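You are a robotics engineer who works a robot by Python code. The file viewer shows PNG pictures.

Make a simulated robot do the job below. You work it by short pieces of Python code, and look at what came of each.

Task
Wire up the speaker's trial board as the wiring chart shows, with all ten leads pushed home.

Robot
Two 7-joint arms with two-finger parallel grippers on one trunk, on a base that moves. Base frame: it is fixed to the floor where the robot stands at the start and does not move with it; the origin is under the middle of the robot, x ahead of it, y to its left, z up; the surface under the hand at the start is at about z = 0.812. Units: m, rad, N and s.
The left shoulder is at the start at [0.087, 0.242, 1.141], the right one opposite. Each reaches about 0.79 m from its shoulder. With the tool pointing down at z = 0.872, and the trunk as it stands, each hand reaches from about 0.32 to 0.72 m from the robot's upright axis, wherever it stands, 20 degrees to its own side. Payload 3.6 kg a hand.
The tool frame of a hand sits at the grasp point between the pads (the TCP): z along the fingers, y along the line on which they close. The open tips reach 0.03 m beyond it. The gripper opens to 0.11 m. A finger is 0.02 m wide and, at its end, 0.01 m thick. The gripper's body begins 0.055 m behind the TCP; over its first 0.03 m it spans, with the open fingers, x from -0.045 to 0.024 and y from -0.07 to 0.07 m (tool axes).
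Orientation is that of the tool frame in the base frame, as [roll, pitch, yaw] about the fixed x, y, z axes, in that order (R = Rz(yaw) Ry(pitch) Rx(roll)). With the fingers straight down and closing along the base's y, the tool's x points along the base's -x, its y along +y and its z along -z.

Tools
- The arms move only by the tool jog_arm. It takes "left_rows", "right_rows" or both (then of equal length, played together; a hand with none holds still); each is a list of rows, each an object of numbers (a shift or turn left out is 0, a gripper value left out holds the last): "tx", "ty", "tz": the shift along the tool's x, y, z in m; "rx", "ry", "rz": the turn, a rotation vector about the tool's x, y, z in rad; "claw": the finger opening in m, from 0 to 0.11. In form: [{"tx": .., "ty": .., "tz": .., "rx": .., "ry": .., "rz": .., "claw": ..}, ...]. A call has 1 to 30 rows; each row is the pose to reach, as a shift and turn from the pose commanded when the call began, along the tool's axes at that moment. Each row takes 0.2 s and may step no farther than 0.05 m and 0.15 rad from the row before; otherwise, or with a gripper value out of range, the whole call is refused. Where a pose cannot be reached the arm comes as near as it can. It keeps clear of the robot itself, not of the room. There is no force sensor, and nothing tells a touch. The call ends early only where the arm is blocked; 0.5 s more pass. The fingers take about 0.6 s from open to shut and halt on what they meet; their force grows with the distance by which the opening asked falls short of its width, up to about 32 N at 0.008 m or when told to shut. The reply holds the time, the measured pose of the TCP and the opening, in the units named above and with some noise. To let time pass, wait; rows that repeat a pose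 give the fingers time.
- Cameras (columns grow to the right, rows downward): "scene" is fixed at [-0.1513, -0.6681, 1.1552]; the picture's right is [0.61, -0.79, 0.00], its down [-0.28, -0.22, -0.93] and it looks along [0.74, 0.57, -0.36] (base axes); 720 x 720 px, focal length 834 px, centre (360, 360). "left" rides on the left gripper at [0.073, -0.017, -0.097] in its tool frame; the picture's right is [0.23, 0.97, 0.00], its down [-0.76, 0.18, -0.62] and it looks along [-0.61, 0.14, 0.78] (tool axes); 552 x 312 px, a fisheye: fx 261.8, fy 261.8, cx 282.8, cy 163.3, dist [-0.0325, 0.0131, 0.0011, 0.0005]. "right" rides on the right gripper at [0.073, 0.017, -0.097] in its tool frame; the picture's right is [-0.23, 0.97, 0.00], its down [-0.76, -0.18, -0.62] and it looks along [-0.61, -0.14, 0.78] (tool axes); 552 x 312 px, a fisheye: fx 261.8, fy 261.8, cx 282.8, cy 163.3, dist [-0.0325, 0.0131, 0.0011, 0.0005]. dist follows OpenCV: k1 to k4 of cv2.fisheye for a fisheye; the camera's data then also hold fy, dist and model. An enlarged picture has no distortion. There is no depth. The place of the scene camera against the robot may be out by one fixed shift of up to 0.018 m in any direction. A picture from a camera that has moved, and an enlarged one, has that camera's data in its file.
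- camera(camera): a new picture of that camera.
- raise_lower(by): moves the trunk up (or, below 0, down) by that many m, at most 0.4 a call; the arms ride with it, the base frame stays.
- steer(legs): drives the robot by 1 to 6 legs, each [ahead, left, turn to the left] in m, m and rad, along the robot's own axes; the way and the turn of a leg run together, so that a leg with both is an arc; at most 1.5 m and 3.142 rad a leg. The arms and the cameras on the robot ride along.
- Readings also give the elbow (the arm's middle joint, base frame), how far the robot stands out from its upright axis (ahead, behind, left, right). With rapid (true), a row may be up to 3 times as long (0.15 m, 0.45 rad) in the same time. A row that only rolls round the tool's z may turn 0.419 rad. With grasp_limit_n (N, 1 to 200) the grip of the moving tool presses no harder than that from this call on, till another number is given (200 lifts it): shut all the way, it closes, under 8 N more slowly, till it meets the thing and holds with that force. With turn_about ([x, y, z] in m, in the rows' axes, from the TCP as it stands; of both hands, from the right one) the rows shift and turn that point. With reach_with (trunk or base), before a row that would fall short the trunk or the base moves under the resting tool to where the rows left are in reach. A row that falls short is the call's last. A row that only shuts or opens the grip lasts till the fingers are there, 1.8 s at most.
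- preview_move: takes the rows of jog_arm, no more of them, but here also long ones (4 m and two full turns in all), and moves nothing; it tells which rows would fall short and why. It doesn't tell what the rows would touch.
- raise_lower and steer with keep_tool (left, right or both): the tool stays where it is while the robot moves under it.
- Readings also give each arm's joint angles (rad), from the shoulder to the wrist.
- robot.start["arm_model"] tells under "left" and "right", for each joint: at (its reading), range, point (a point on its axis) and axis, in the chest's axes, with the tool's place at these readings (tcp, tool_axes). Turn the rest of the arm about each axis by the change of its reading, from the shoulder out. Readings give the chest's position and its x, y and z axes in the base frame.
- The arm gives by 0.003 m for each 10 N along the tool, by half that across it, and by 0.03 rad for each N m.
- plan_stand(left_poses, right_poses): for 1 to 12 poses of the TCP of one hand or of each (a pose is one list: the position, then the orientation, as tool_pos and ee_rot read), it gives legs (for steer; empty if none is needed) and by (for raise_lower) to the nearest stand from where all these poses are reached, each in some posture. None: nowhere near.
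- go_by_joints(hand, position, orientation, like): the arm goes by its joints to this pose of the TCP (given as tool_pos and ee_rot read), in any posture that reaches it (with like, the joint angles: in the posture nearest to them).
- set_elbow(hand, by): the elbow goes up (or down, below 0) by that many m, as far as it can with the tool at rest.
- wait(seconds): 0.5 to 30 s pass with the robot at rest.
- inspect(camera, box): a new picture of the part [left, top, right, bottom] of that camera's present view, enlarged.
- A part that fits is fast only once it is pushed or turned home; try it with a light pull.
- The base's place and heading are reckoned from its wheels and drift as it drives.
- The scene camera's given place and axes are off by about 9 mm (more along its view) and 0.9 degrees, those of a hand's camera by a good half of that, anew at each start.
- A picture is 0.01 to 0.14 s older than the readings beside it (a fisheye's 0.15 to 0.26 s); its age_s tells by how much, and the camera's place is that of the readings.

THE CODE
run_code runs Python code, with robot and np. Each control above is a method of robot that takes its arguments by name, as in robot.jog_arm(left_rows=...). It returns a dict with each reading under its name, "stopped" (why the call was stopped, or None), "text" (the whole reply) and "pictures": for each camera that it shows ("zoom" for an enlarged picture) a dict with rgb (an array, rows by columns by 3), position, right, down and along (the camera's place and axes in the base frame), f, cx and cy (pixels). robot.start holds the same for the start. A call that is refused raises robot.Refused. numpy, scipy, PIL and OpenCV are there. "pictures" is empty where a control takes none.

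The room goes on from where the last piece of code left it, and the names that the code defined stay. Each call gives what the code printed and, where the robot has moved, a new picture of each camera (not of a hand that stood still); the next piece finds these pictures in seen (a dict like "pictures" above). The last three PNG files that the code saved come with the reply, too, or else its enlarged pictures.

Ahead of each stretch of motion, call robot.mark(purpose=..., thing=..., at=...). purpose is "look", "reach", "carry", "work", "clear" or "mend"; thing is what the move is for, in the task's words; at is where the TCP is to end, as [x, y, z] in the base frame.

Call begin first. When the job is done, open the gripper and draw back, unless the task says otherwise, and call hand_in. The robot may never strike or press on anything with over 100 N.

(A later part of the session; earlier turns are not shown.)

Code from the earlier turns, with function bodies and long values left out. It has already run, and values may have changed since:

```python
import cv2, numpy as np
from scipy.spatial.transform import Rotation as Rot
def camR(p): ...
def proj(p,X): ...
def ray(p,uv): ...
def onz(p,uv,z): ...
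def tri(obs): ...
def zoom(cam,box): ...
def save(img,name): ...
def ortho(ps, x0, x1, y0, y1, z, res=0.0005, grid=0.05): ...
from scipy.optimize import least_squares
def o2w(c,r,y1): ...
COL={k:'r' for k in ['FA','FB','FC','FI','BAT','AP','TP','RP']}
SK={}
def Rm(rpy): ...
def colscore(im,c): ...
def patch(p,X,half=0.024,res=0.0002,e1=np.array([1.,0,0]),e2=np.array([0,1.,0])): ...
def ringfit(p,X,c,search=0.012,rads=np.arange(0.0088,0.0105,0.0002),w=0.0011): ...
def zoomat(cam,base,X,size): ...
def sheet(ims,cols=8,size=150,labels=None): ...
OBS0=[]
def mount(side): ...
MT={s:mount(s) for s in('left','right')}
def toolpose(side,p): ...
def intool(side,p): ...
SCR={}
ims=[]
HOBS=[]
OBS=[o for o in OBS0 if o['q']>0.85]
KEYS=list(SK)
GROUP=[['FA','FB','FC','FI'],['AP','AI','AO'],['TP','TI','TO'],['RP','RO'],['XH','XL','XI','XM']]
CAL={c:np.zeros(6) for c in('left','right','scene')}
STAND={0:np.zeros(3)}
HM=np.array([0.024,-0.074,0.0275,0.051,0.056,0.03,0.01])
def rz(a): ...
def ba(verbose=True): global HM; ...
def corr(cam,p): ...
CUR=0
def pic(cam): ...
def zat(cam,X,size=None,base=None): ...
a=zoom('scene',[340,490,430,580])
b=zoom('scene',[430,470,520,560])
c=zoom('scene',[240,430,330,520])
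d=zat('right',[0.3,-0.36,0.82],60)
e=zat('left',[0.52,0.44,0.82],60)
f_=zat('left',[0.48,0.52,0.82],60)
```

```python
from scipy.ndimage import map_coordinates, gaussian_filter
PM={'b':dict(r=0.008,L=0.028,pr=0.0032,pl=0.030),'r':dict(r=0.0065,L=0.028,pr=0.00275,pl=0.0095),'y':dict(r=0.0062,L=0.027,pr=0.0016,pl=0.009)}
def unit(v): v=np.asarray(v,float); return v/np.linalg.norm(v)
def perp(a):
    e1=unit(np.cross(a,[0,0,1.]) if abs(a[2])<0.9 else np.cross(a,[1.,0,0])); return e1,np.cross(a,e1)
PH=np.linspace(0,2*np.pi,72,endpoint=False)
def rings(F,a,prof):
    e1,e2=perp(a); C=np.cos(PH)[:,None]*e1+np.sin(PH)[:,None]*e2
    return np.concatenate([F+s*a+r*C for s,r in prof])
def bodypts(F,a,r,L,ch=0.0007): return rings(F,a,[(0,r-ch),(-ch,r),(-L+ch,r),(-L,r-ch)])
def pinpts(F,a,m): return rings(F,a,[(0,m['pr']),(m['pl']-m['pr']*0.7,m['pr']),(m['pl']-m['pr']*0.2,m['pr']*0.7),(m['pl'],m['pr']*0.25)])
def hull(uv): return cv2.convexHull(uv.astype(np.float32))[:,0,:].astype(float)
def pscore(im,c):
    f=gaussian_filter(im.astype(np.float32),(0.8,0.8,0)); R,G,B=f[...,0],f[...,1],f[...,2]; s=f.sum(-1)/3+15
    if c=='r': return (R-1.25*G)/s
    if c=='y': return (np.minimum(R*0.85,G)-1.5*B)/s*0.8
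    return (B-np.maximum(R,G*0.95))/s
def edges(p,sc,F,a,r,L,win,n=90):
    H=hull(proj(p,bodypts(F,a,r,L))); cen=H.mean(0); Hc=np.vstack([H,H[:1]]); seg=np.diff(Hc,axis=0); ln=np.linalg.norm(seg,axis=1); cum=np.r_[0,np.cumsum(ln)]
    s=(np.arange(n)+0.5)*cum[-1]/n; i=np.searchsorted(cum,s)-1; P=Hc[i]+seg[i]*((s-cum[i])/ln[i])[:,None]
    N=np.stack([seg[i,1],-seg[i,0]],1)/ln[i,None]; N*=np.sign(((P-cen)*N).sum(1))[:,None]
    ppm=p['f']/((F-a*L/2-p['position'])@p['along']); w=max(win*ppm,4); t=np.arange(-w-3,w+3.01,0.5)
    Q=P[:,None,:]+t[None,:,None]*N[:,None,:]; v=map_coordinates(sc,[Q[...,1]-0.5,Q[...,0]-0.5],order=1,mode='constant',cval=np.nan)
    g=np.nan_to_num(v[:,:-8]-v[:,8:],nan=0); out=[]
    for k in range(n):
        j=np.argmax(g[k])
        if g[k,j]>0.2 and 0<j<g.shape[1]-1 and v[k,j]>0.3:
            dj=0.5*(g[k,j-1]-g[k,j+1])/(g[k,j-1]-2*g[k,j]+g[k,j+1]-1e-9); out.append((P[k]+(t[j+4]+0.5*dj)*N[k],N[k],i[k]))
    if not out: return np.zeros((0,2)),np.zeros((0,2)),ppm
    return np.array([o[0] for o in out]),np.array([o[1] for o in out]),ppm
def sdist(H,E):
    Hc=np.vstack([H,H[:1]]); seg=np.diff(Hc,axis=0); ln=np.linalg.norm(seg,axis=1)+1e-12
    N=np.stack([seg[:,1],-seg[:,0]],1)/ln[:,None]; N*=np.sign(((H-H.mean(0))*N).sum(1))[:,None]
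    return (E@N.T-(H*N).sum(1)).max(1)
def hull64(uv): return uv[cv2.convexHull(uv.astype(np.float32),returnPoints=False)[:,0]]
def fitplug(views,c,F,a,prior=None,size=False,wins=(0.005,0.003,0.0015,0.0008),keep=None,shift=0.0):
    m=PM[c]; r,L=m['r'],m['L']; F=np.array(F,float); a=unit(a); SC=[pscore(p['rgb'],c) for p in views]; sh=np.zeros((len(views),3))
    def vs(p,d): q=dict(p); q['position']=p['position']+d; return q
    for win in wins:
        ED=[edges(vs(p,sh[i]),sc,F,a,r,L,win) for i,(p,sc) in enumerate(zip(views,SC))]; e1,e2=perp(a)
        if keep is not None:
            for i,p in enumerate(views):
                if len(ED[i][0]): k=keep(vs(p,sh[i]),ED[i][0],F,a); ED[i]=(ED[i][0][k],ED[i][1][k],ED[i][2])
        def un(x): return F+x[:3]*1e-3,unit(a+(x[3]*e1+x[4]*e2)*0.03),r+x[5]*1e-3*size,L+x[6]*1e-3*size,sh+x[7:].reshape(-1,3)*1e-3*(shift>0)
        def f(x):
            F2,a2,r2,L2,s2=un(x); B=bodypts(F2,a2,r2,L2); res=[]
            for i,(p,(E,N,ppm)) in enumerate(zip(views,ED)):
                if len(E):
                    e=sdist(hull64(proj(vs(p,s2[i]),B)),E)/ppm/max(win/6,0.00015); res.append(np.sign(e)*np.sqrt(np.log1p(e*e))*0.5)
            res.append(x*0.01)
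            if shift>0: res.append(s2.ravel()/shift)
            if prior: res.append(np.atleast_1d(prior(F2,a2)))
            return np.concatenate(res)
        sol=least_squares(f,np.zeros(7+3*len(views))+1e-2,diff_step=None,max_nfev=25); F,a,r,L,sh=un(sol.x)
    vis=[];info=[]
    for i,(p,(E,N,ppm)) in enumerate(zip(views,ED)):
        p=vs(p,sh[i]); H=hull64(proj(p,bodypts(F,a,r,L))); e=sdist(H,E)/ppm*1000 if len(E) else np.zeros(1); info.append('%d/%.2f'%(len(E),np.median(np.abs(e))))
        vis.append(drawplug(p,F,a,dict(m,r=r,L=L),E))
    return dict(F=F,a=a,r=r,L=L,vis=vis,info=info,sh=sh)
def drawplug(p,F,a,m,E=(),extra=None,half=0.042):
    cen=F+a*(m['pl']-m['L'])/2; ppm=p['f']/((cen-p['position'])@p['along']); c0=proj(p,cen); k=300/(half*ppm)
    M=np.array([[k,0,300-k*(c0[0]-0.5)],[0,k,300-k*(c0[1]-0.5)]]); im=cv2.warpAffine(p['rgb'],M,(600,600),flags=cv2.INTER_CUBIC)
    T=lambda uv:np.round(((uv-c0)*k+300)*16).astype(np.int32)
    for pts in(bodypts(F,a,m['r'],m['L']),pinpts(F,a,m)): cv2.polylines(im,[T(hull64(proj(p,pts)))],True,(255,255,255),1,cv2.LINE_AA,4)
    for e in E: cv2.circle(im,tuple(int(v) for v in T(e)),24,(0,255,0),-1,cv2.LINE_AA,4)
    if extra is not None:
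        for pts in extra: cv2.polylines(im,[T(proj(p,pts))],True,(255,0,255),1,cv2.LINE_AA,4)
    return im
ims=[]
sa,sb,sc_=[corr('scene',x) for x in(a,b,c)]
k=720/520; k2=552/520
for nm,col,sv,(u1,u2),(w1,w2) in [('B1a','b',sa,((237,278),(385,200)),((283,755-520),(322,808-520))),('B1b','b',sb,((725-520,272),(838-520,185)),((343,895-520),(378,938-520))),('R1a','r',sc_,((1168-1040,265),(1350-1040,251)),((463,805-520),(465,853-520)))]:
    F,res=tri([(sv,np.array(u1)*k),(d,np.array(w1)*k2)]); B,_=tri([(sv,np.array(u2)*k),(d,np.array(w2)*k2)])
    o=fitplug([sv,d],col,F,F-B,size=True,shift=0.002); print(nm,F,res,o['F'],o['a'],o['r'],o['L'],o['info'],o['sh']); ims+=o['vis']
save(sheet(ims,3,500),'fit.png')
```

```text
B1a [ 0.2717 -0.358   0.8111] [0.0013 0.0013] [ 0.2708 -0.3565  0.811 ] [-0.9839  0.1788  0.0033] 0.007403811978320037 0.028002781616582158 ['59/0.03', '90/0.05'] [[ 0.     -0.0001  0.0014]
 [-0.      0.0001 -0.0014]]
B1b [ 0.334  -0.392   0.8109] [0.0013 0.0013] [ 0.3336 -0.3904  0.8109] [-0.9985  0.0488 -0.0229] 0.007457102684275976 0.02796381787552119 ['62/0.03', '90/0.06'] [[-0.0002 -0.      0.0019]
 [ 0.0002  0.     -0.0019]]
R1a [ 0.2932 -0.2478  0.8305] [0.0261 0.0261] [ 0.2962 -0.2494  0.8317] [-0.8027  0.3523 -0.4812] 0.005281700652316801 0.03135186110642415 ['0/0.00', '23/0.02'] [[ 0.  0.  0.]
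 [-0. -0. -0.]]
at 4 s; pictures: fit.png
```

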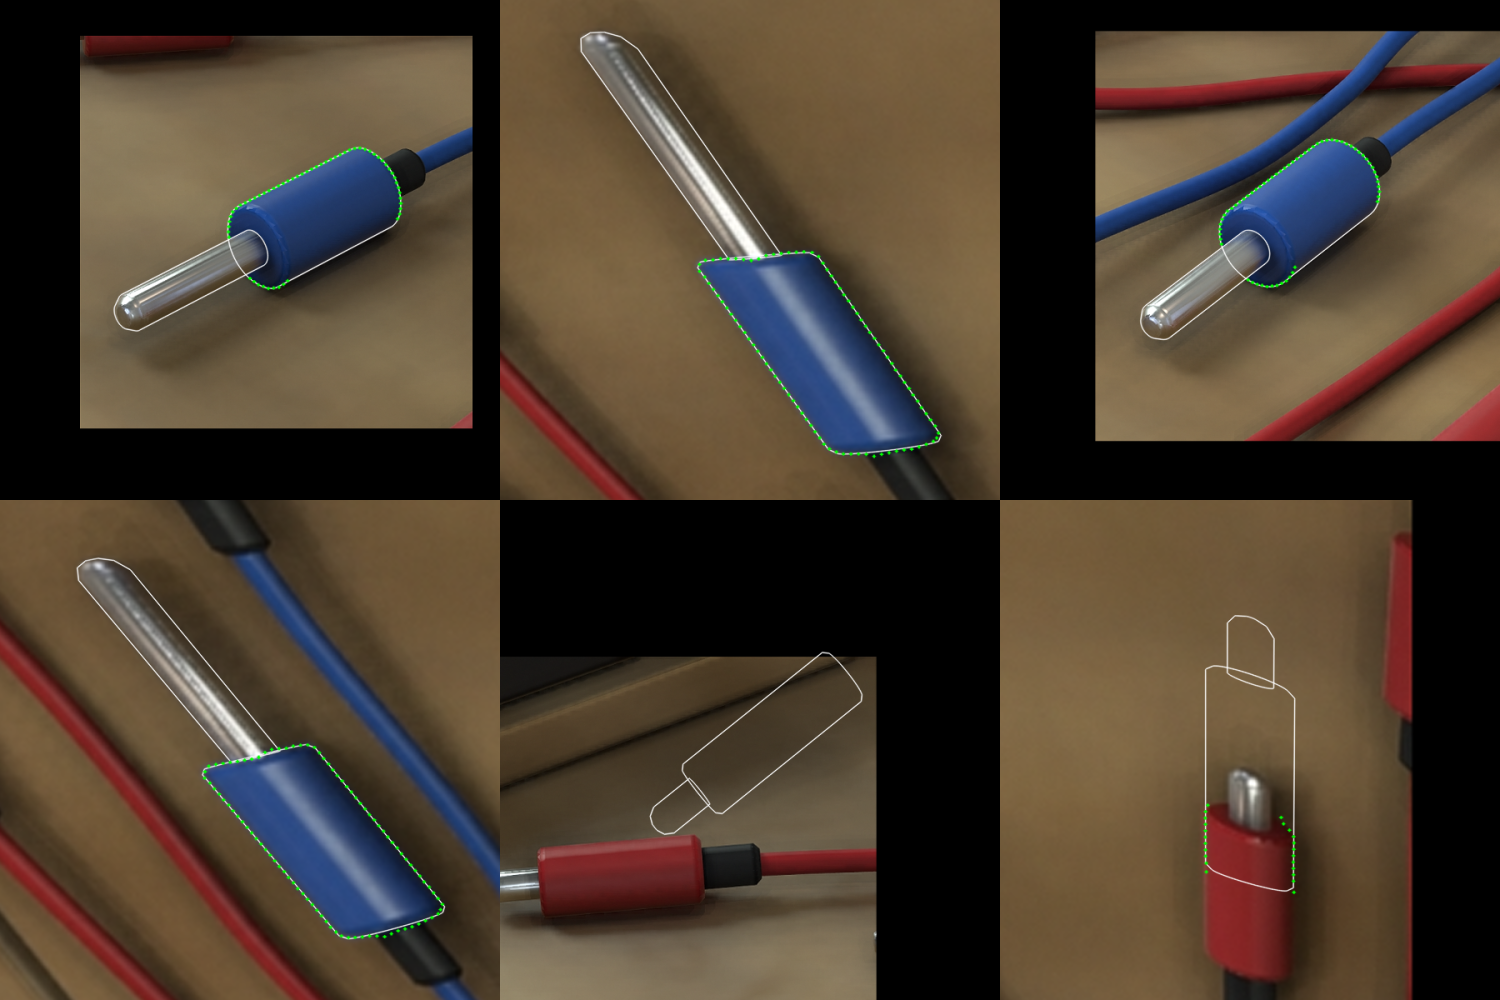

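```python
PM['b']['r']=0.00745
AM=robot.start['arm_model']
def axrot(a,t):
    K=np.array([[0,-a[2],a[1]],[a[2],0,-a[0]],[-a[1],a[0],0]]); return np.eye(3)+np.sin(t)*K+(1-np.cos(t))*K@K
ARM={s:dict(at=np.array(AM[s]['at']),rng=np.array(AM[s]['range']),pt=np.array(AM[s]['point']),ax=np.array([unit(v) for v in AM[s]['axis']]),tcp=np.array(AM[s]['tcp']),R=np.array(AM[s]['tool_axes']).T) for s in('left','right')}
ST=robot.wait(seconds=0.5)
def chest(r=None):
    r=r or ST; return np.array(r['chest position']),np.array(r['chest axes']).T
def fk(side,q,ch=None):
    A=ARM[side]; p,R=ch or chest(); p=p.copy(); pts=[];axs=[]
    for i in range(7):
        pts.append(p+R@A['pt'][i]); axs.append(R@A['ax'][i]); Ri=axrot(A['ax'][i],q[i]-A['at'][i]); p=p+R@(A['pt'][i]-Ri@A['pt'][i]); R=R@Ri
    return p+R@A['tcp'],R@A['R'],np.array(pts),np.array(axs)
for s in('left','right'): print(fk(s,np.array(ST[s+'_joint angles']))[:2])
def ik(side,P,R,q0,ch=None,it=60,center=0.0):
    A=ARM[side]; q=np.array(q0,float); lo,hi=A['rng'][:,0]+0.02,A['rng'][:,1]-0.02
    for n in range(it):
        p,Rq,pts,axs=fk(side,q,ch); e=np.r_[P-p,0.3*Rot.from_matrix(R@Rq.T).as_rotvec()]
        if np.linalg.norm(e)<2e-4 and(center==0 or n>5): break
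        J=np.vstack([np.cross(axs,p-pts).T,0.3*axs.T]); w=np.ones(7)
        for _ in range(2):
            Jw=J*w; Ji=(Jw.T@np.linalg.inv(Jw@Jw.T+1e-4*np.eye(6)))*w[:,None]; dq=Ji@e
            if center and n<5:
                g=-(np.exp((q-hi)/0.2)-np.exp((lo-q)/0.2))*center; dq=dq+(np.eye(7)-Ji@J)@g
            hit=((q+dq>hi)&(dq>0))|((q+dq<lo)&(dq<0))
            if not hit.any(): break
            w[hit]=0.02
        dq*=min(1,0.3/np.abs(dq).max()); q=np.clip(q+dq,lo,hi)
    return q,np.linalg.norm(e)
def margin(side,q): g=ARM[side]['rng']; return np.minimum(q-g[:,0],g[:,1]-q).min()
def postures(side,P,R,ch=None,n=24,seed=0):
    rg=np.random.default_rng(seed); g=ARM[side]['rng']; out=[]
    for _ in range(n):
        q,e=ik(side,P,R,g[:,0]+rg.random(7)*(g[:,1]-g[:,0]),ch,it=50)
        if e<1e-3: out.append((q,fk(side,q,ch)[2][3]))
    return sorted(out,key=lambda o:-o[1][2])
Z=np.array([0,0,1.])
def Rpick(a,th):
    a=unit([a[0],a[1],0]); th=np.deg2rad(th); z=np.sin(th)*a-np.cos(th)*Z; x=np.cos(th)*a+np.sin(th)*Z; return np.stack([x,np.cross(z,x),z],1)
def Rins(hd,th):
    h=np.array([np.cos(np.deg2rad(hd)),np.sin(np.deg2rad(hd)),0]); th=np.deg2rad(th); z=-np.sin(th)*Z+np.cos(th)*h; x=-np.cos(th)*Z-np.sin(th)*h; return np.stack([x,np.cross(z,x),z],1)
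def show(side,P,R,ch=None,n=24):
    o=postures(side,P,R,ch,n); print(side,P,len(o))
    for q,e in o[::max(1,len(o)//6)]: print('   ',np.round(q,2),np.round(e,2),round(margin(side,q),2))
R=Rpick([-0.984,0.179,0],50); show('right',np.array([0.289,-0.36,0.811])-R@[-0.006,0,0.025],R)
R=Rins(-12,50); show('right',SK['WO']+[0,0,0.02]-R@[-0.006,0,0.025],R)
R=Rins(10,50); show('right',SK['XL']+[0,0,0.02]-R@[-0.006,0,0.025],R)
R=Rins(30,50); show('right',SK['RP']+[0,0,0.02]-R@[-0.006,0,0.025],R)
R=Rpick([-0.98,0.2,0],50); show('left',np.array([0.565,0.40,0.811])-R@[-0.006,0,0.025],R)
R=Rins(-12,50); show('left',SK['TI']+[0,0,0.02]-R@[-0.006,0,0.025],R)
R=Rins(-12,50); show('left',SK['FA']+[0,0,0.02]-R@[-0.006,0,0.025],R)
```

```text
(array([0.3272, 0.3379, 1.131 ]), array([[-1.    , -0.0018,  0.0012],
       [-0.002 ,  1.    ,  0.0012],
       [-0.0013,  0.0012, -1.    ]]))
(array([0.4045, 0.074 , 1.1374]), array([[-1.    ,  0.0007,  0.0001],
       [ 0.0007,  1.    ,  0.0008],
       [-0.0001,  0.0007, -1.    ]]))
right [ 0.304  -0.3627  0.8317] 5
    [-0.96  2.53  0.08  1.74 -0.9   1.38  2.98] [ 0.33 -0.42  1.22] 0.02
    [ 1.85 -0.27  2.33  1.74  0.29  1.55  1.86] [ 0.39 -0.18  1.15] 0.14
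    [ 1.76 -0.34  2.2   1.74 -1.78 -1.66 -0.41] [ 0.39 -0.16  1.12] 0.06
    [ 0.97  1.15 -1.17  1.74  2.82 -2.53  1.8 ] [ 0.2  -0.52  1.04] 0.04
    [ 0.79  1.11 -0.93  1.74 -2.6   2.77  2.74] [ 0.19 -0.51  1.02] 0.09
right [ 0.4585 -0.0607  0.9131] 8
    [ 2.43 -0.16 -2.45  2.16 -2.35  1.13 -0.83] [ 0.34 -0.18  1.31] 0.11
    [ 2.27  0.02 -2.32  2.16  1.45 -1.41  2.89] [ 0.37 -0.23  1.27] 0.11
    [ 2.2   0.08 -2.26  2.16 -2.56  1.51 -1.15] [ 0.38 -0.24  1.26] 0.3
    [ 1.45  0.35 -1.57  2.16  1.54 -2.44  2.8 ] [ 0.38 -0.32  1.05] 0.2
    [ 1.21  0.33 -1.35  2.16  2.39  2.71 -2.66] [ 0.35 -0.32  0.99] 0.15
    [ 0.62  0.01 -0.82  2.16  0.95 -2.82  2.1 ] [ 0.24 -0.22  0.87] 0.04
    [ 0.6  -0.01 -0.8   2.16  1.58  2.79  2.72] [ 0.23 -0.22  0.86] 0.08
    [ 0.42 -0.21 -0.65  2.16  0.37 -2.46  1.48] [ 0.18 -0.16  0.85] 0.19
right [ 0.3697 -0.0214  0.8833] 9
    [ 2.44 -0.37 -2.42  2.37 -2.72  1.19 -0.59] [ 0.32 -0.11  1.3 ] 0.03
    [ 2.33 -0.27 -2.38  2.37 -2.75  1.33 -0.76] [ 0.35 -0.14  1.28] 0.11
    [ 2.33 -0.26 -2.38  2.37 -2.75  1.33 -0.77] [ 0.35 -0.14  1.28] 0.11
    [ 2.27 -0.21 -2.35  2.37 -2.78  1.4  -0.86] [ 0.36 -0.16  1.27] 0.09
    [ 2.03  0.01 -2.22  2.37  1.24 -1.71  2.94] [ 0.39 -0.22  1.21] 0.06
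    [ 0.87  0.28 -1.35  2.37  2.14  2.62 -2.96] [ 0.29 -0.3   0.91] 0.04
    [ 0.86  0.28 -1.34  2.37  1.16 -2.62  2.33] [ 0.28 -0.3   0.9 ] 0.14
    [ 0.01 -0.24 -0.77  2.37  0.09 -2.06  0.88] [ 0.05 -0.15  0.84] 0.14
    [ 0.29  0.01 -0.93  2.37  0.5  -2.38  1.45] [ 0.14 -0.22  0.83] 0.14
right [0.5726 0.1511 0.882 ] 11
    [ 2.09 -0.38 -2.45  1.28  1.42 -0.53  1.7 ] [ 0.36 -0.11  1.21] 0.02
    [ 2.03 -0.32 -2.36  1.28 -2.08  0.62 -1.79] [ 0.37 -0.12  1.2 ] 0.08
    [ 1.89 -0.21 -2.15  1.28 -2.27  0.83 -1.97] [ 0.39 -0.15  1.16] 0.19
    [ 1.68 -0.12 -1.85  1.28 -2.53  1.07 -2.23] [ 0.39 -0.18  1.11] 0.28
    [ 1.57 -0.09 -1.7   1.28 -2.67  1.18 -2.36] [ 0.39 -0.18  1.08] 0.2
    [ 1.52 -0.09 -1.64  1.28 -2.73  1.23 -2.42] [ 0.39 -0.19  1.07] 0.14
    [ 1.47 -0.09 -1.57  1.28  1.06 -1.27  1.37] [ 0.38 -0.19  1.05] 0.31
    [ 1.43 -0.09 -1.52  1.28  1.04 -1.31  1.34] [ 0.38 -0.19  1.04] 0.31
    [ 1.   -0.25 -0.92  1.28  0.66 -1.57  0.97] [ 0.31 -0.14  0.95] 0.16
    [ 0.95 -0.29 -0.84  1.28  0.59 -1.59  0.9 ] [ 0.3  -0.13  0.94] 0.11
    [ 0.86 -0.38 -0.69  1.28  0.46 -1.59  0.77] [ 0.28 -0.11  0.93] 0.02
left [0.58   0.3969 0.8317] 0
left [0.4675 0.1423 0.884 ] 8
    [ 2.2   0.46 -2.52  2.32  0.78 -1.15  2.46] [0.36 0.37 1.24] 0.04
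    [-1.07  2.55  0.78  2.32  0.85 -1.25  2.3 ] [0.35 0.4  1.2 ] 0.02
    [-1.09  2.53  0.79  2.32  0.85 -1.26  2.29] [0.35 0.4  1.2 ] 0.03
    [ 0.47  0.39 -0.55  2.32  0.9  -2.08  1.24] [0.19 0.35 0.86] 0.19
    [ 0.22 -0.35 -0.11  2.32  0.49 -2.07  0.39] [0.12 0.13 0.85] 0.05
    [ 0.22 -0.34 -0.12  2.32  0.49 -2.07  0.4 ] [0.12 0.13 0.85] 0.06
    [ 0.23 -0.25 -0.16  2.32  2.26  2.1   2.22] [0.13 0.16 0.84] 0.15
    [ 0.3   0.05 -0.31  2.32  0.74 -2.14  0.86] [0.15 0.25 0.83] 0.19
left [0.4032 0.3447 0.8875] 16
    [ 2.25 -0.1   2.5   2.45 -0.34 -1.51 -2.31] [0.37 0.23 1.27] 0.06
    [-0.19  1.97 -0.33  2.45  0.34 -0.66  1.83] [0.15 0.53 1.23] 0.06
    [ 2.06 -0.31  2.33  2.45  1.84  1.79  0.06] [0.38 0.17 1.21] 0.06
    [ 0.6   1.68 -0.95  2.45 -2.82  0.81 -2.25] [0.1  0.55 1.16] 0.04
    [-0.91  1.42  0.67  2.45 -2.73  0.95 -2.54] [0.07 0.55 1.11] 0.06
    [-0.2   0.78  0.32  2.45 -2.82  1.56  2.91] [0.03 0.47 0.93] 0.04
    [-0.18  0.74  0.33  2.45 -2.84  1.6   2.86] [0.03 0.46 0.92] 0.02
    [ 0.03  0.28  0.45  2.45  1.37 -2.09  0.51] [0.07 0.34 0.84] 0.06
at 5 s; pictures: scene
```

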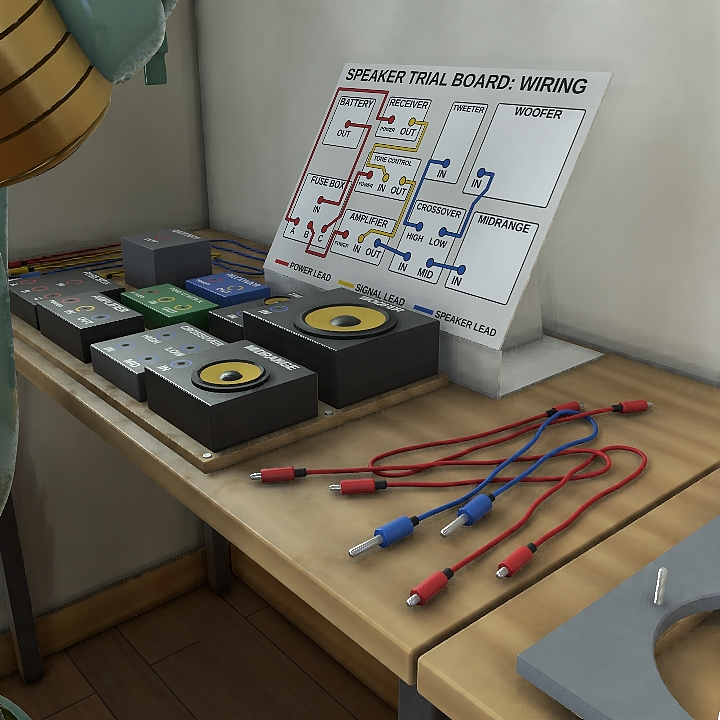

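```python
def vrot(a,t):
    K=np.array([[0,-a[2],a[1]],[a[2],0,-a[0]],[-a[1],a[0],0]]); t=np.asarray(t)[...,None,None]; return np.eye(3)+np.sin(t)*K+(1-np.cos(t))*(K@K)
def ang1(w,p,q):
    pp=p-(p@w)[...,None]*w; qq=q-(q@w)[...,None]*w; return np.arctan2(np.cross(pp,qq)@w,(pp*qq).sum(-1))
def dec3(w1,w2,w3,M):
    A=w1@w3-(w1@w2)*(w2@w3); B=w1@np.cross(w2,w3); C=(M@w3)@w1-(w1@w2)*(w2@w3); k=C/np.hypot(A,B); ok=np.abs(k)<=1; out=[]
    for s in(1,-1):
        b=np.arctan2(B,A)+s*np.arccos(np.clip(k,-1,1)); Rb=vrot(w2,b); a=ang1(w1,Rb@w3,M@w3)
        Mc=np.swapaxes(vrot(w1,a)@Rb,-1,-2)@M; e=perp(w3)[0]; c=ang1(w3,np.broadcast_to(e,Mc.shape[:-1]),Mc@e); out.append(np.stack([a,b,c],-1))
    return out,ok
wrap=lambda a:(a+np.pi)%(2*np.pi)-np.pi
NS=120
def allik(side,P,R,ch=None):
    A=ARM[side]; cp,cR=ch or chest(); S=A['pt'][1]; W0=A['pt'][5]; E0=A['pt'][3]; ax=A['ax']
    Rt=cR.T@R@A['R'].T; W=cR.T@(P-cp)-Rt@(A['tcp']-W0); d=np.linalg.norm(W-S)
    t=np.linspace(A['rng'][3,0],A['rng'][3,1],200)-A['at'][3]; D=np.linalg.norm(E0-S+vrot(ax[3],t)@(W0-E0),axis=1); i0=D.argmax()
    if d>D[i0] or d<D[-1]: return np.zeros((0,7)),np.zeros((0,3)),np.zeros(0)
    t4=np.interp(-d,-D[i0:],t[i0:]); R4=axrot(ax[3],t4); w=unit(E0-S+R4@(W0-E0)); n=unit(W-S)
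    def fr(a,b): b=unit(b-(b@a)*a); return np.stack([a,b,np.cross(a,b)],1)
    M=vrot(n,np.arange(NS)*2*np.pi/NS)@(fr(n,-Z)@fr(w,E0-S).T)
    so,ok1=dec3(ax[0],ax[1],ax[2],M); wo,ok2=dec3(ax[4],ax[5],ax[6],np.swapaxes(M@R4,-1,-2)@Rt)
    mid=A['rng'].mean(1); Q=np.concatenate([np.c_[s,np.full(NS,t4),w_] for s in so for w_ in wo]); Q=mid+wrap(Q+A['at']-mid)
    E=np.tile(cp+(S+M@(E0-S))@cR.T,(4,1)); mg=np.minimum(Q-A['rng'][:,0],A['rng'][:,1]-Q).min(1); ok=np.tile(ok1&ok2,4)&(mg>0)
    return Q[ok],E[ok],mg[ok]
def runs(side,P,R,ch=None,zmin=0.9):
    Q,E,m=allik(side,P,R,ch); k=E[:,2]>zmin; Q,E,m=Q[k],E[k],m[k]
    if not len(Q): print('    none'); return
    br=np.r_[0,np.where(np.abs(np.diff(Q,axis=0)).max(1)>0.6)[0]+1,len(Q)]
    for a,b in zip(br[:-1],br[1:]):
        j=a+m[a:b].argmax()
        if m[j]>0.08: print('   ',np.round(Q[j],2),np.round(E[j],2),'m %.2f n %d'%(m[j],b-a))
G=np.array([-0.006,0,0.025])
def chs(dx,dy,dpsi,dz=0):
    cp,cR=chest(); return rz(dpsi)@cp+[dx,dy,dz],rz(dpsi)@cR
for nm,P,R in [('B1a',np.array([0.289,-0.36,0.811]),Rpick([-0.984,0.179,0],50)),('B1b',np.array([0.352,-0.391,0.811]),Rpick([-1,0.05,0],50)),('WO',SK['WO']+[0,0,0.02],Rins(0,50)),('XL',SK['XL']+[0,0,0.02],Rins(25,50))]:
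    for dz in(0,0.15):
        print(nm,dz); runs('right',P-R@G,R,chs(0,0,0,dz))
R=Rpick([-0.98,0.2,0],50); P=np.array([0.565,0.40,0.811])-R@G
def pl(P,R): return [float(v) for v in np.r_[P,Rot.from_matrix(R).as_euler('xyz')]]
print(robot.plan_stand(left_poses=[pl(P,R)])['text'])
R=Rpick([-0.15,-0.99,0],50); P=np.array([0.78,0.19,0.811])-R@G
print(robot.plan_stand(left_poses=[pl(P,R)])['text'])
R=Rpick([-0.984,0.179,0],50); P=np.array([0.289,-0.36,0.811])-R@G
print(robot.plan_stand(right_poses=[pl(P,R)])['text'])
a=zoom('left',[0,0,200,200]);b=zoom('right',[0,0,200,200]);c=zoom('left',[0,0,400,150]);d=zoom('right',[0,0,400,150])
save(sheet([x['rgb'] for x in(a,b,c,d)],2,552),'body.png')
```

```text
B1a 0
    [ 1.88 -0.24  2.37  1.74  0.26  1.51  1.91] [ 0.4  -0.19  1.16] m 0.16 n 12
    [ 0.84  1.12 -0.99  1.74 -2.52  2.7   2.8 ] [ 0.2  -0.51  1.02] m 0.17 n 5
    [ 1.88 -0.24  2.37  1.74 -2.   -1.51 -0.36] [ 0.4  -0.19  1.16] m 0.16 n 12
    [ 1.66  1.14 -2.06  1.74  2.7  -2.04  1.37] [ 0.24 -0.51  1.11] m 0.16 n 14
B1a 0.15
    [ 1.42 -0.17  2.3   1.29  0.49  1.56  1.99] [ 0.37 -0.21  1.17] m 0.23 n 30
    [ 0.67  0.84 -1.    1.29 -2.59  2.37  2.77] [ 0.21 -0.46  1.1 ] m 0.23 n 10
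    [ 1.42 -0.17  2.3   1.29 -1.73 -1.56 -0.24] [ 0.37 -0.21  1.17] m 0.23 n 30
    [ 0.71  0.86 -1.07  1.29  2.33 -2.31  1.37] [ 0.21 -0.46  1.1 ] m 0.53 n 28
B1b 0
    [ 1.83 -0.17  2.34  1.44  0.08  1.67  1.89] [ 0.4  -0.21  1.14] m 0.23 n 28
    [ 1.39  1.01 -1.63  1.44 -2.33  2.54  2.64] [ 0.26 -0.49  1.07] m 0.32 n 15
    [ 1.83 -0.17  2.34  1.44 -2.05 -1.67 -0.24] [ 0.4  -0.21  1.14] m 0.23 n 28
B1b 0.15
    [ 1.36 -0.07  2.21  0.91  0.32  1.77  1.98] [ 0.37 -0.24  1.15] m 0.33 n 34
    [ 1.04  0.72 -1.45  0.91 -2.39  2.27  2.56] [ 0.28 -0.42  1.13] m 0.44 n 23
    [ 1.36 -0.07  2.21  0.91 -1.73 -1.77 -0.06] [ 0.37 -0.24  1.15] m 0.33 n 34
    [ 0.98  0.71 -1.32  0.91  2.35 -2.35  1.11] [ 0.27 -0.42  1.12] m 0.51 n 28
WO 0
    [ 2.28  0.1  -2.36  2.23 -2.64  1.31 -1.12] [ 0.37 -0.25  1.28] m 0.21 n 17
    [ 1.12  0.41 -1.26  2.23  2.57  2.43 -2.69] [ 0.33 -0.34  0.97] m 0.28 n 10
    [ 2.17  0.19 -2.26  2.23  1.26 -1.44  2.69] [ 0.38 -0.28  1.25] m 0.28 n 42
WO 0.15
    [ 0.59  0.35 -1.1   1.96  2.45  1.83 -2.59] [ 0.22 -0.33  1.02] m 0.41 n 27
    [ 0.13 -0.08 -0.55  1.96  0.04 -1.58  0.95] [ 0.09 -0.2   0.98] m 0.32 n 9
    [ 1.34  0.39 -1.94  1.96  0.83 -1.74  2.42] [ 0.36 -0.34  1.16] m 0.55 n 48
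XL 0
XL 0.15
    [-0.2  -0.13 -0.5   2.08  2.54  1.28  2.71] [-0.   -0.19  1.  ] m 0.28 n 12
    [ 0.46  0.45 -1.23  2.08  2.57  1.52 -2.67] [ 0.17 -0.35  1.01] m 0.30 n 34
    [-0.08  0.06 -0.64  2.08  0.15 -1.35  0.56] [ 0.03 -0.24  0.98] m 0.43 n 12
    [ 1.3   0.36 -2.13  2.08  0.52 -1.55  2.24] [ 0.35 -0.33  1.14] m 0.43 n 45
legs: [[0.075, 0.075, 0.0], [0.0, 0.0, -0.262]]
by: -0.1
legs: [[0.15, 0.15, 0.0], [0.0, 0.0, -0.524]]
by: 0.0
legs: []
by: 0.0
at 5 s; pictures: scene, body.png
```

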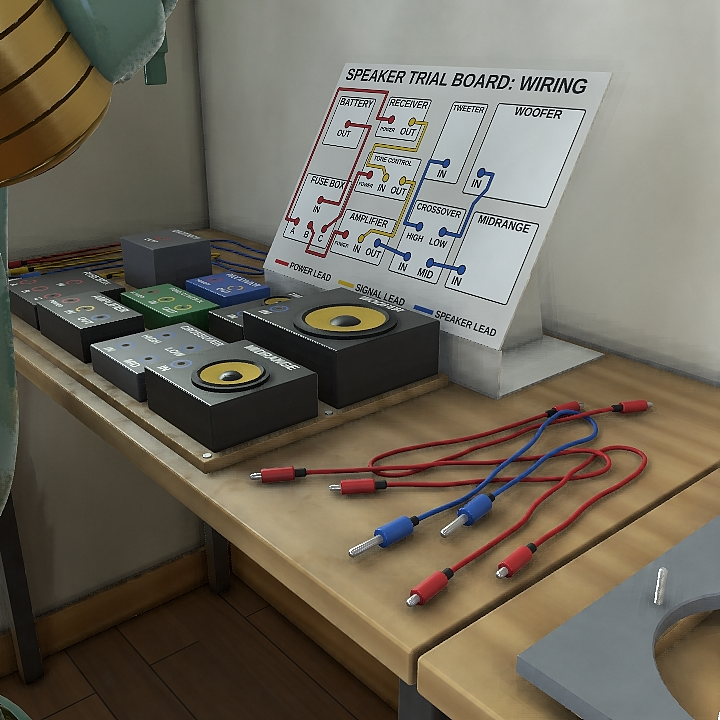

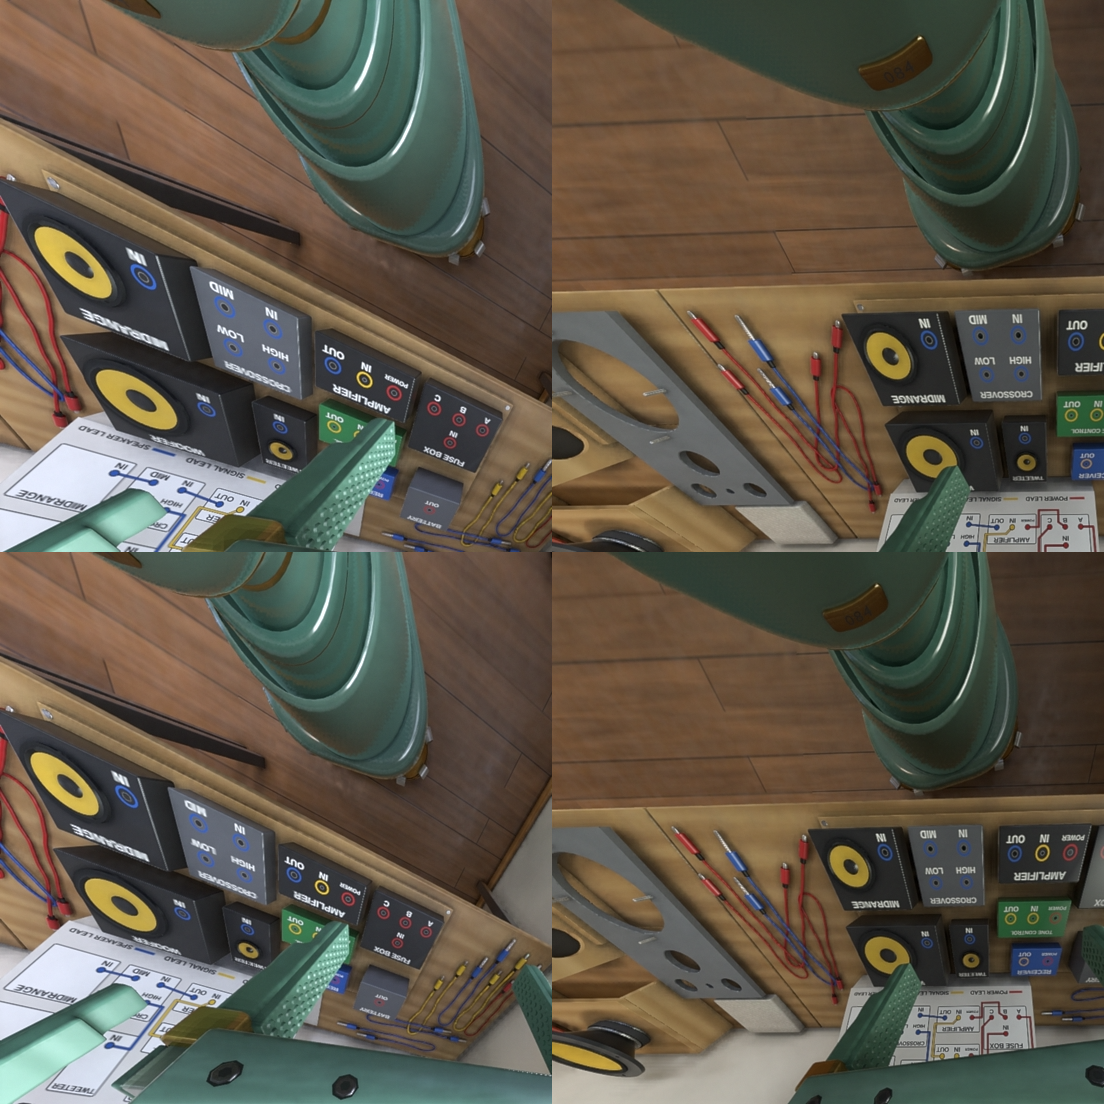

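```python
from scipy.spatial.transform import Slerp
def w2b(P,R=None):
    s=STAND[CUR]; Pb=rz(s[2])@np.asarray(P,float)+[s[0],s[1],0]; return Pb if R is None else (Pb,rz(s[2])@R)
def b2w(P,R):
    s=STAND[CUR]; return rz(s[2]).T@(np.asarray(P,float)-[s[0],s[1],0]),rz(s[2]).T@R
def tool(side): return b2w(*toolpose(side,robot.camera(camera=side)['pictures'][side]))
def dense(wps,smooth=0.25,n=400):
    P=np.array([w[0] for w in wps]); Rs=Rot.from_matrix([w[1] for w in wps]); K=len(wps)
    L=np.maximum(np.maximum(np.linalg.norm(np.diff(P,axis=0),axis=1),(Rs[1:]*Rs[:-1].inv()).magnitude()/3),1e-5); c=np.r_[0,np.cumsum(L)]; s=np.linspace(0,c[-1],n)
    Pd=np.stack([np.interp(s,c,P[:,i]) for i in range(3)],1); Qd=Slerp(c,Rs)(np.clip(s,0,c[-1])).as_quat()
    for i in range(1,n):
        if Qd[i]@Qd[i-1]<0: Qd[i]*=-1
    X=np.c_[Pd,Qd]; Y=X.copy()
    for k in range(1,K-1):
        h=min(L[k-1],L[k])*min(smooth*2,0.5); i0,i1=np.searchsorted(s,[c[k]-h,c[k]+h]); i1=min(i1,n-1)
        if i1-i0<3: continue
        m=X[min(np.searchsorted(s,c[k]),n-1)]; t=np.linspace(0,1,i1-i0+1)[:,None]; Y[i0:i1+1]=(1-t)**2*X[i0]+2*t*(1-t)*m+t**2*X[i1]
    return Y[:,:3],Rot.from_quat(Y[:,3:])
def sample(wps,v=0.04,w=0.12,ramp=2.5,nrows=None):
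    Pd,Rd=dense(wps); ds=np.maximum(np.linalg.norm(np.diff(Pd,axis=0),axis=1)/v,(Rd[1:]*Rd[:-1].inv()).magnitude()/w)+1e-9; c=np.r_[0,np.cumsum(ds)]
    N=nrows or int(np.ceil(c[-1]+min(ramp,max(c[-1],1)))); t=np.linspace(0,N,N*20+1); rp=min(ramp,N/2)
    sp=np.minimum(1,np.minimum(t,N-t)/rp); sp=0.5-0.5*np.cos(np.pi*sp); u=np.r_[0,np.cumsum((sp[1:]+sp[:-1])/2)]; u=(u/u[-1]*c[-1])[20::20]
    P=np.stack([np.interp(u,c,Pd[:,i]) for i in range(3)],1); return P,Slerp(c,Rd)(np.clip(u,0,c[-1])).as_matrix()
def mkrows(T0,P,R,claw=None):
    P0,R0=T0; rows=[]; prev=np.zeros(3)
    for i,(p,r) in enumerate(zip(P,R)):
        t=R0.T@(p-P0); rv=Rot.from_matrix(R0.T@r).as_rotvec(); n=np.linalg.norm(rv)
        if n>2 and np.linalg.norm(rv*(1-2*np.pi/n)-prev)<np.linalg.norm(rv-prev): rv=rv*(1-2*np.pi/n)
        prev=rv; row=dict(zip(('tx','ty','tz','rx','ry','rz'),[round(float(x),5) for x in np.r_[t,rv]]))
        if claw is not None: row['claw']=float(claw[i] if np.ndim(claw) else claw)
        rows.append(row)
    return rows
def upd(r):
    global ST
    if 'chest position' in r: ST=r
    if r.get('stopped'): print('STOPPED:',r['stopped'])
    return r
def state(side):
    P,R=tool(side); print(side,'P',P,'z',R[:,2],'grip',ST[side+'_grip_width'],'q',ST[side+'_joint angles'],'elb',ST[side+'_elbow']); return P,R
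def move(left=None,right=None,lclaw=None,rclaw=None,v=0.04,w=0.12,ramp=2.5,dry=False,check=True,**kw):
    W={s:x for s,x in(('left',left),('right',right)) if x is not None}; T0={s:tool(s) for s in W}; CL={'left':lclaw,'right':rclaw}
    N=max(len(sample([T0[s]]+list(W[s]),v,w,ramp)[0]) for s in W); PR={s:sample([T0[s]]+list(W[s]),v,w,ramp,N) for s in W}
    def cl(s):
        c=CL[s]
        if c is None or np.ndim(c)==0: return None if c is None else np.full(N,c)
        return np.interp(np.linspace(0,1,N),c[0],c[1])
    if check or dry:
        idx=np.unique(np.round(np.linspace(0,N-1,min(N,30))).astype(int))
        t=robot.preview_move(**{s+'_rows':mkrows(T0[s],PR[s][0][idx],PR[s][1][idx]) for s in W})['text']
        if dry or not t.startswith('every row is in reach'): print('rows',N,'PREVIEW:',t); return None
    nc=int(np.ceil(N/30)); cuts=np.round(np.linspace(0,N,nc+1)).astype(int)
    for a,b in zip(cuts[:-1],cuts[1:]):
        rows={s+'_rows':mkrows(T0[s] if a==0 else (PR[s][0][a-1],PR[s][1][a-1]),PR[s][0][a:b],PR[s][1][a:b],None if cl(s) is None else cl(s)[a:b]) for s in W}
        r=upd(robot.jog_arm(**rows,**kw))
        if r['stopped']: print(r['text']); break
    for s in W:
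        P,R=state(s); print('   err mm',(P-W[s][-1][0])*1000,'rot mrad',Rot.from_matrix(R@W[s][-1][1].T).as_rotvec()*1000)
    return r
def mark(purpose,thing,P): robot.mark(purpose=purpose,thing=thing,at=[float(x) for x in w2b(P)])
DONE=set(); VID=[0]
def observe(cams,keys=None,qmin=0.88,search=0.008,showit=True,add=True):
    ims=[];lab=[];out=[]
    for cam in cams:
        base=pic(cam); VID[0]+=1; Zs=[]
        for k in (keys or KEYS):
            if k in DONE: continue
            X=SK[k]; dv=X-base['position']; dist=np.linalg.norm(dv)
            if -dv[2]/dist<0.25: continue
            z=None
            for zz in Zs:
                uv=proj(zz,X); mg=zz['f']*(0.014+search*0.7)/((X-zz['position'])@zz['along'])
                if (uv>mg).all() and (uv<zz['rgb'].shape[0]-mg).all(): z=zz
            if z is None:
                z=zat(cam,X,None if cam=='scene' else int(np.clip(262*0.06/dist,92,200)),base)
                if z is None: continue
                Zs.append(z)
            Xc,q,r0,vis=ringfit(z,X,COL[k],search=search,rads=[0.0092,0.0094])
            ims.append(vis);lab.append('%s %s %.2f %.1f'%(cam[0],k,q,np.linalg.norm(Xc-X)*1000))
            if q>qmin:
                raw=z['raw']; U,_,Vt=np.linalg.svd(camR(raw))
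                out.append(dict(cam=cam,k=k,pos=raw['position'].copy(),R=U@Vt,d=camR(z).T@unit(Xc-z['position']),q=q,stand=CUR,vid=VID[0],off=Xc-X,sg=max(0.0006,0.00012/dist)))
    if add: OBS.extend(out)
    if showit and ims: save(sheet(ims,10,120,lab),'rings.png')
    return out
mark('reach','blue speaker lead',[0.34,-0.37,0.92])
r=upd(robot.raise_lower(by=0.12)); print(r['text'])
o=observe(['left','right']); print(len(o)); sol=ba()
```

```text
t: 6.6
left_tool_pos: [0.3277, 0.3393, 1.2503]
left_ee_rot: [-3.138, 0.0, -3.139]
left_grip_width: 0.1099
left_joint angles: [0.152, 2.442, 0.099, 2.128, 2.861, -1.513, 0.88]
left_elbow: [0.065, 0.4401, 1.5039]
right_tool_pos: [0.4054, 0.0758, 1.2552]
right_ee_rot: [3.138, 0.002, 3.141]
right_grip_width: 0.1102
right_joint angles: [2.255, -0.042, -1.726, 1.335, -1.552, 1.883, -2.419]
right_elbow: [0.3106, -0.2015, 1.434]
trunk travel left (down, up): [-0.377, 0.386]
robot x, y, heading: [0.003, 0.0018, 0.001]
stands out: [0.464, 0.27, 0.517, 0.297]
chest position: [0.0331, 0.0003, 1.2639]
chest axes: [[0.9961, 0.0, -0.0877], [0.0, 1.0, -0.0004], [0.0877, 0.0004, 0.9961]]
36
cost 56.170820584576745 rms mm 0.2854764444247191 max 0.8156795940665751
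left [ -2.0023  -1.9838  13.2863  -3.9549   0.3458 -12.3037] sd [0.1567 0.523  1.6566 0.7313 0.8098 0.7245]
right [ -4.1487  -0.7954   9.5806   3.1674  -3.953  -10.0249] sd [0.1194 0.5297 1.7057 0.7731 0.8664 0.7337]
scene [  4.3185  -1.6706   2.4526 -10.0839  -6.6407   8.4928] sd [1.9126 2.7874 2.7143 2.8252 1.9377 2.7859]
hand [ 0.0233 -0.0668  0.0252  0.0459  0.0566  0.0295  0.0099] sock sd [1.0663 0.3267 1.9405] {}
at 7 s; pictures: scene, right, left, rings.png
```

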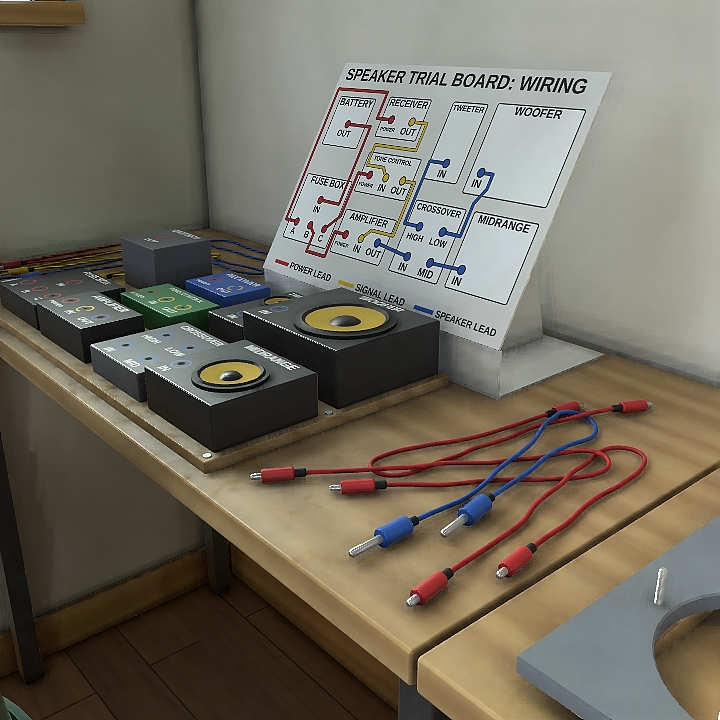

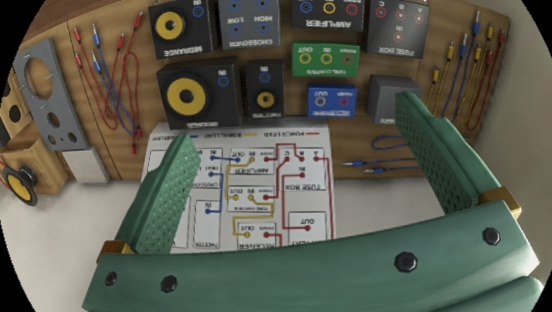

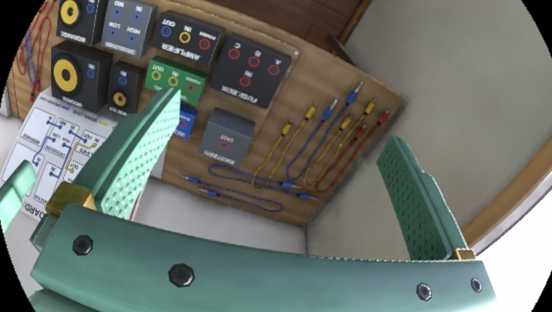

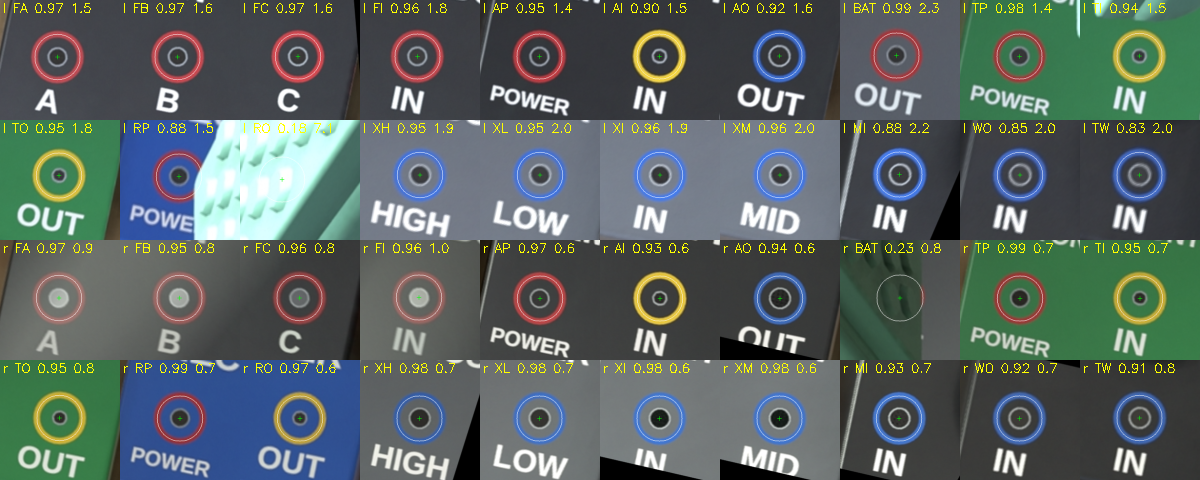

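```python
def plugviews(cams,F,size=None):
    return [z for z in (zat(c,F,size if c!='scene' else 120) for c in cams) if z is not None]
B1a=fitplug(plugviews(['scene','right'],[0.28,-0.357,0.811]),'b',[0.2708,-0.3565,0.811],[-0.984,0.179,0],shift=0.002)
B1b=fitplug(plugviews(['scene','right'],[0.34,-0.39,0.811]),'b',[0.3336,-0.3904,0.811],[-0.9985,0.0488,0],shift=0.002)
for o in(B1a,B1b): print(o['F'],o['a'],o['info'],o['sh'])
R=Rpick(B1a['a'],50); P=B1a['F']-0.018*B1a['a']-R@G
runs('right',P,R); print('pre'); runs('right',P+[0,0,0.1],R)
Rb=Rpick(B1b['a'],50); runs('right',B1b['F']-0.018*B1b['a']-Rb@G,Rb)
for k,hd in(('WO',0),('WO',20),('XL',10),('XL',30)):
    print(k,hd); Ri=Rins(hd,50); runs('right',SK[k]+[0,0,0.018]-Ri@G,Ri)
q0=np.array(ST['right_joint angles']); Q,E,m=allik('right',P+[0,0,0.1],R)
k=(Q[:,5]<0)&(Q[:,4]>0); q1=Q[k][m[k].argmax()]; print(q1)
for t in np.linspace(0,1,11):
    p,Rq,pts,_=fk('right',q0+(q1-q0)*t); print(p,Rq[:,2],pts[3])
```

```text
[ 0.2711 -0.3563  0.81  ] [-0.9844  0.1758  0.0102] ['59/0.03', '88/0.12'] [[-0.0002  0.0009  0.0022]
 [ 0.0002 -0.0009 -0.0022]]
[ 0.3333 -0.3908  0.8098] [-0.9992  0.0391 -0.0087] ['65/0.03', '90/0.21'] [[ 0.0001  0.0012  0.0017]
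 [-0.0001 -0.0012 -0.0017]]
    [ 1.39 -0.16  2.3   1.24  0.38  1.65  2.  ] [ 0.35 -0.21  1.16] m 0.24 n 28
    [ 0.72  0.83 -1.08  1.24 -2.59  2.46  2.71] [ 0.2  -0.45  1.08] m 0.27 n 20
    [ 1.39 -0.16  2.3   1.24 -1.76 -1.65 -0.15] [ 0.35 -0.21  1.16] m 0.24 n 28
    [ 0.75  0.84 -1.15  1.24  2.45 -2.4   1.43] [ 0.2  -0.46  1.09] m 0.41 n 25
pre
    [ 1.69 -0.21  2.35  1.55  0.23  1.63  1.94] [ 0.36 -0.2   1.25] m 0.19 n 16
    [ 0.87  1.02 -1.13  1.55 -2.52  2.66  2.75] [ 0.19 -0.49  1.14] m 0.21 n 7
    [ 1.69 -0.21  2.35  1.55 -1.93 -1.63 -0.23] [ 0.36 -0.2   1.25] m 0.19 n 16
    [ 1.35  1.04 -1.82  1.55  2.72 -2.17  1.4 ] [ 0.22 -0.5   1.2 ] m 0.15 n 17
    [ 1.28 -0.04  2.17  0.8   0.23  1.93  1.94] [ 0.34 -0.25  1.13] m 0.36 n 33
    [ 1.09  0.66 -1.64  0.8  -2.28  2.29  2.48] [ 0.28 -0.41  1.12] m 0.52 n 23
    [ 1.28 -0.04  2.17  0.8  -1.66 -1.93  0.05] [ 0.34 -0.25  1.13] m 0.36 n 33
    [ 1.    0.65 -1.39  0.8   2.45 -2.45  1.12] [ 0.26 -0.41  1.1 ] m 0.41 n 23
WO 0
    [ 0.05 -0.31 -0.35  1.91  2.21  1.53  2.91] [ 0.07 -0.14  0.97] m 0.09 n 5
    [ 0.56  0.32 -1.04  1.91  2.52  1.84 -2.66] [ 0.2  -0.32  1.  ] m 0.34 n 21
    [ 0.16 -0.09 -0.52  1.91  0.13 -1.67  0.97] [ 0.1  -0.2   0.96] m 0.31 n 9
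    [ 1.34  0.39 -1.93  1.91  0.89 -1.65  2.34] [ 0.33 -0.34  1.16] m 0.60 n 48
WO 20
    [ 0.1  -0.13 -0.33  1.97  2.59  1.58  2.61] [ 0.08 -0.19  0.95] m 0.27 n 9
    [ 0.15 -0.01 -0.42  1.97  2.63  1.59  2.74] [ 0.1  -0.23  0.95] m 0.23 n 6
    [ 0.13 -0.05 -0.39  1.97  0.42 -1.58  0.49] [ 0.09 -0.21  0.95] m 0.35 n 9
    [ 1.41  0.52 -2.01  1.97  0.68 -1.24  1.95] [ 0.32 -0.37  1.18] m 0.54 n 46
XL 10
    [-0.25 -0.29 -0.5   2.03  2.25  1.34  2.89] [-0.02 -0.14  0.98] m 0.11 n 6
    [ 0.49  0.35 -1.27  2.03  2.42  1.82 -2.57] [ 0.18 -0.32  0.99] m 0.43 n 30
    [-0.02  0.02 -0.74  2.03  0.05 -1.58  0.99] [ 0.04 -0.23  0.95] m 0.42 n 12
    [ 1.24  0.28 -2.05  2.03  0.79 -1.77  2.47] [ 0.33 -0.3   1.13] m 0.49 n 46
XL 30
    [-0.17 -0.15 -0.43  2.08  2.62  1.44  2.52] [-0.   -0.18  0.96] m 0.24 n 12
    [ 0.4   0.45 -1.11  2.08  2.75  1.48 -2.85] [ 0.15 -0.35  0.99] m 0.11 n 16
    [-0.04  0.08 -0.61  2.08  2.65  1.47  2.8 ] [ 0.04 -0.25  0.95] m 0.20 n 5
    [-0.06  0.04 -0.57  2.08  0.35 -1.46  0.45] [ 0.03 -0.24  0.95] m 0.43 n 12
    [ 1.3   0.42 -2.1   2.08  0.54 -1.36  2.05] [ 0.32 -0.35  1.15] m 0.43 n 45
[ 1.3453  1.0429 -1.8201  1.5473  2.716  -2.1653  1.3961]
[0.4054 0.0748 1.2555] [ 0.0007  0.0037 -0.9999] [ 0.3118 -0.1997  1.4332]
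[0.4047 0.1078 1.2534] [-0.211   0.4024 -0.8908] [ 0.3287 -0.2337  1.41  ]
[0.4301 0.1317 1.2797] [-0.2552  0.7645 -0.5919] [ 0.3402 -0.2677  1.3837]
[0.4964 0.1238 1.3079] [-0.048   0.9672 -0.2494] [ 0.3457 -0.3014  1.3553]
[0.588  0.071  1.3008] [ 0.3352  0.9398 -0.0668] [ 0.3449 -0.3344  1.3261]
[ 0.6641 -0.0204  1.2375] [ 0.6832  0.712  -0.1622] [ 0.3378 -0.3663  1.2973]
[ 0.6831 -0.1274  1.1304] [ 0.7793  0.4033 -0.4796] [ 0.3246 -0.3967  1.2702]
[ 0.6298 -0.2226  1.0182] [ 0.5445  0.1539 -0.8245] [ 0.3057 -0.4254  1.2459]
[ 0.5239 -0.2903  0.9408] [ 0.0817  0.0448 -0.9956] [ 0.2819 -0.4518  1.2255]
[ 0.4046 -0.3323  0.9156] [-0.4061  0.0631 -0.9116] [ 0.2539 -0.4758  1.2099]
[ 0.3039 -0.3623  0.9305] [-0.7541  0.1347 -0.6428] [ 0.2229 -0.497   1.1998]
at 7 s; pictures: 213_zoom.png, 215_zoom.png, 217_zoom.png
```

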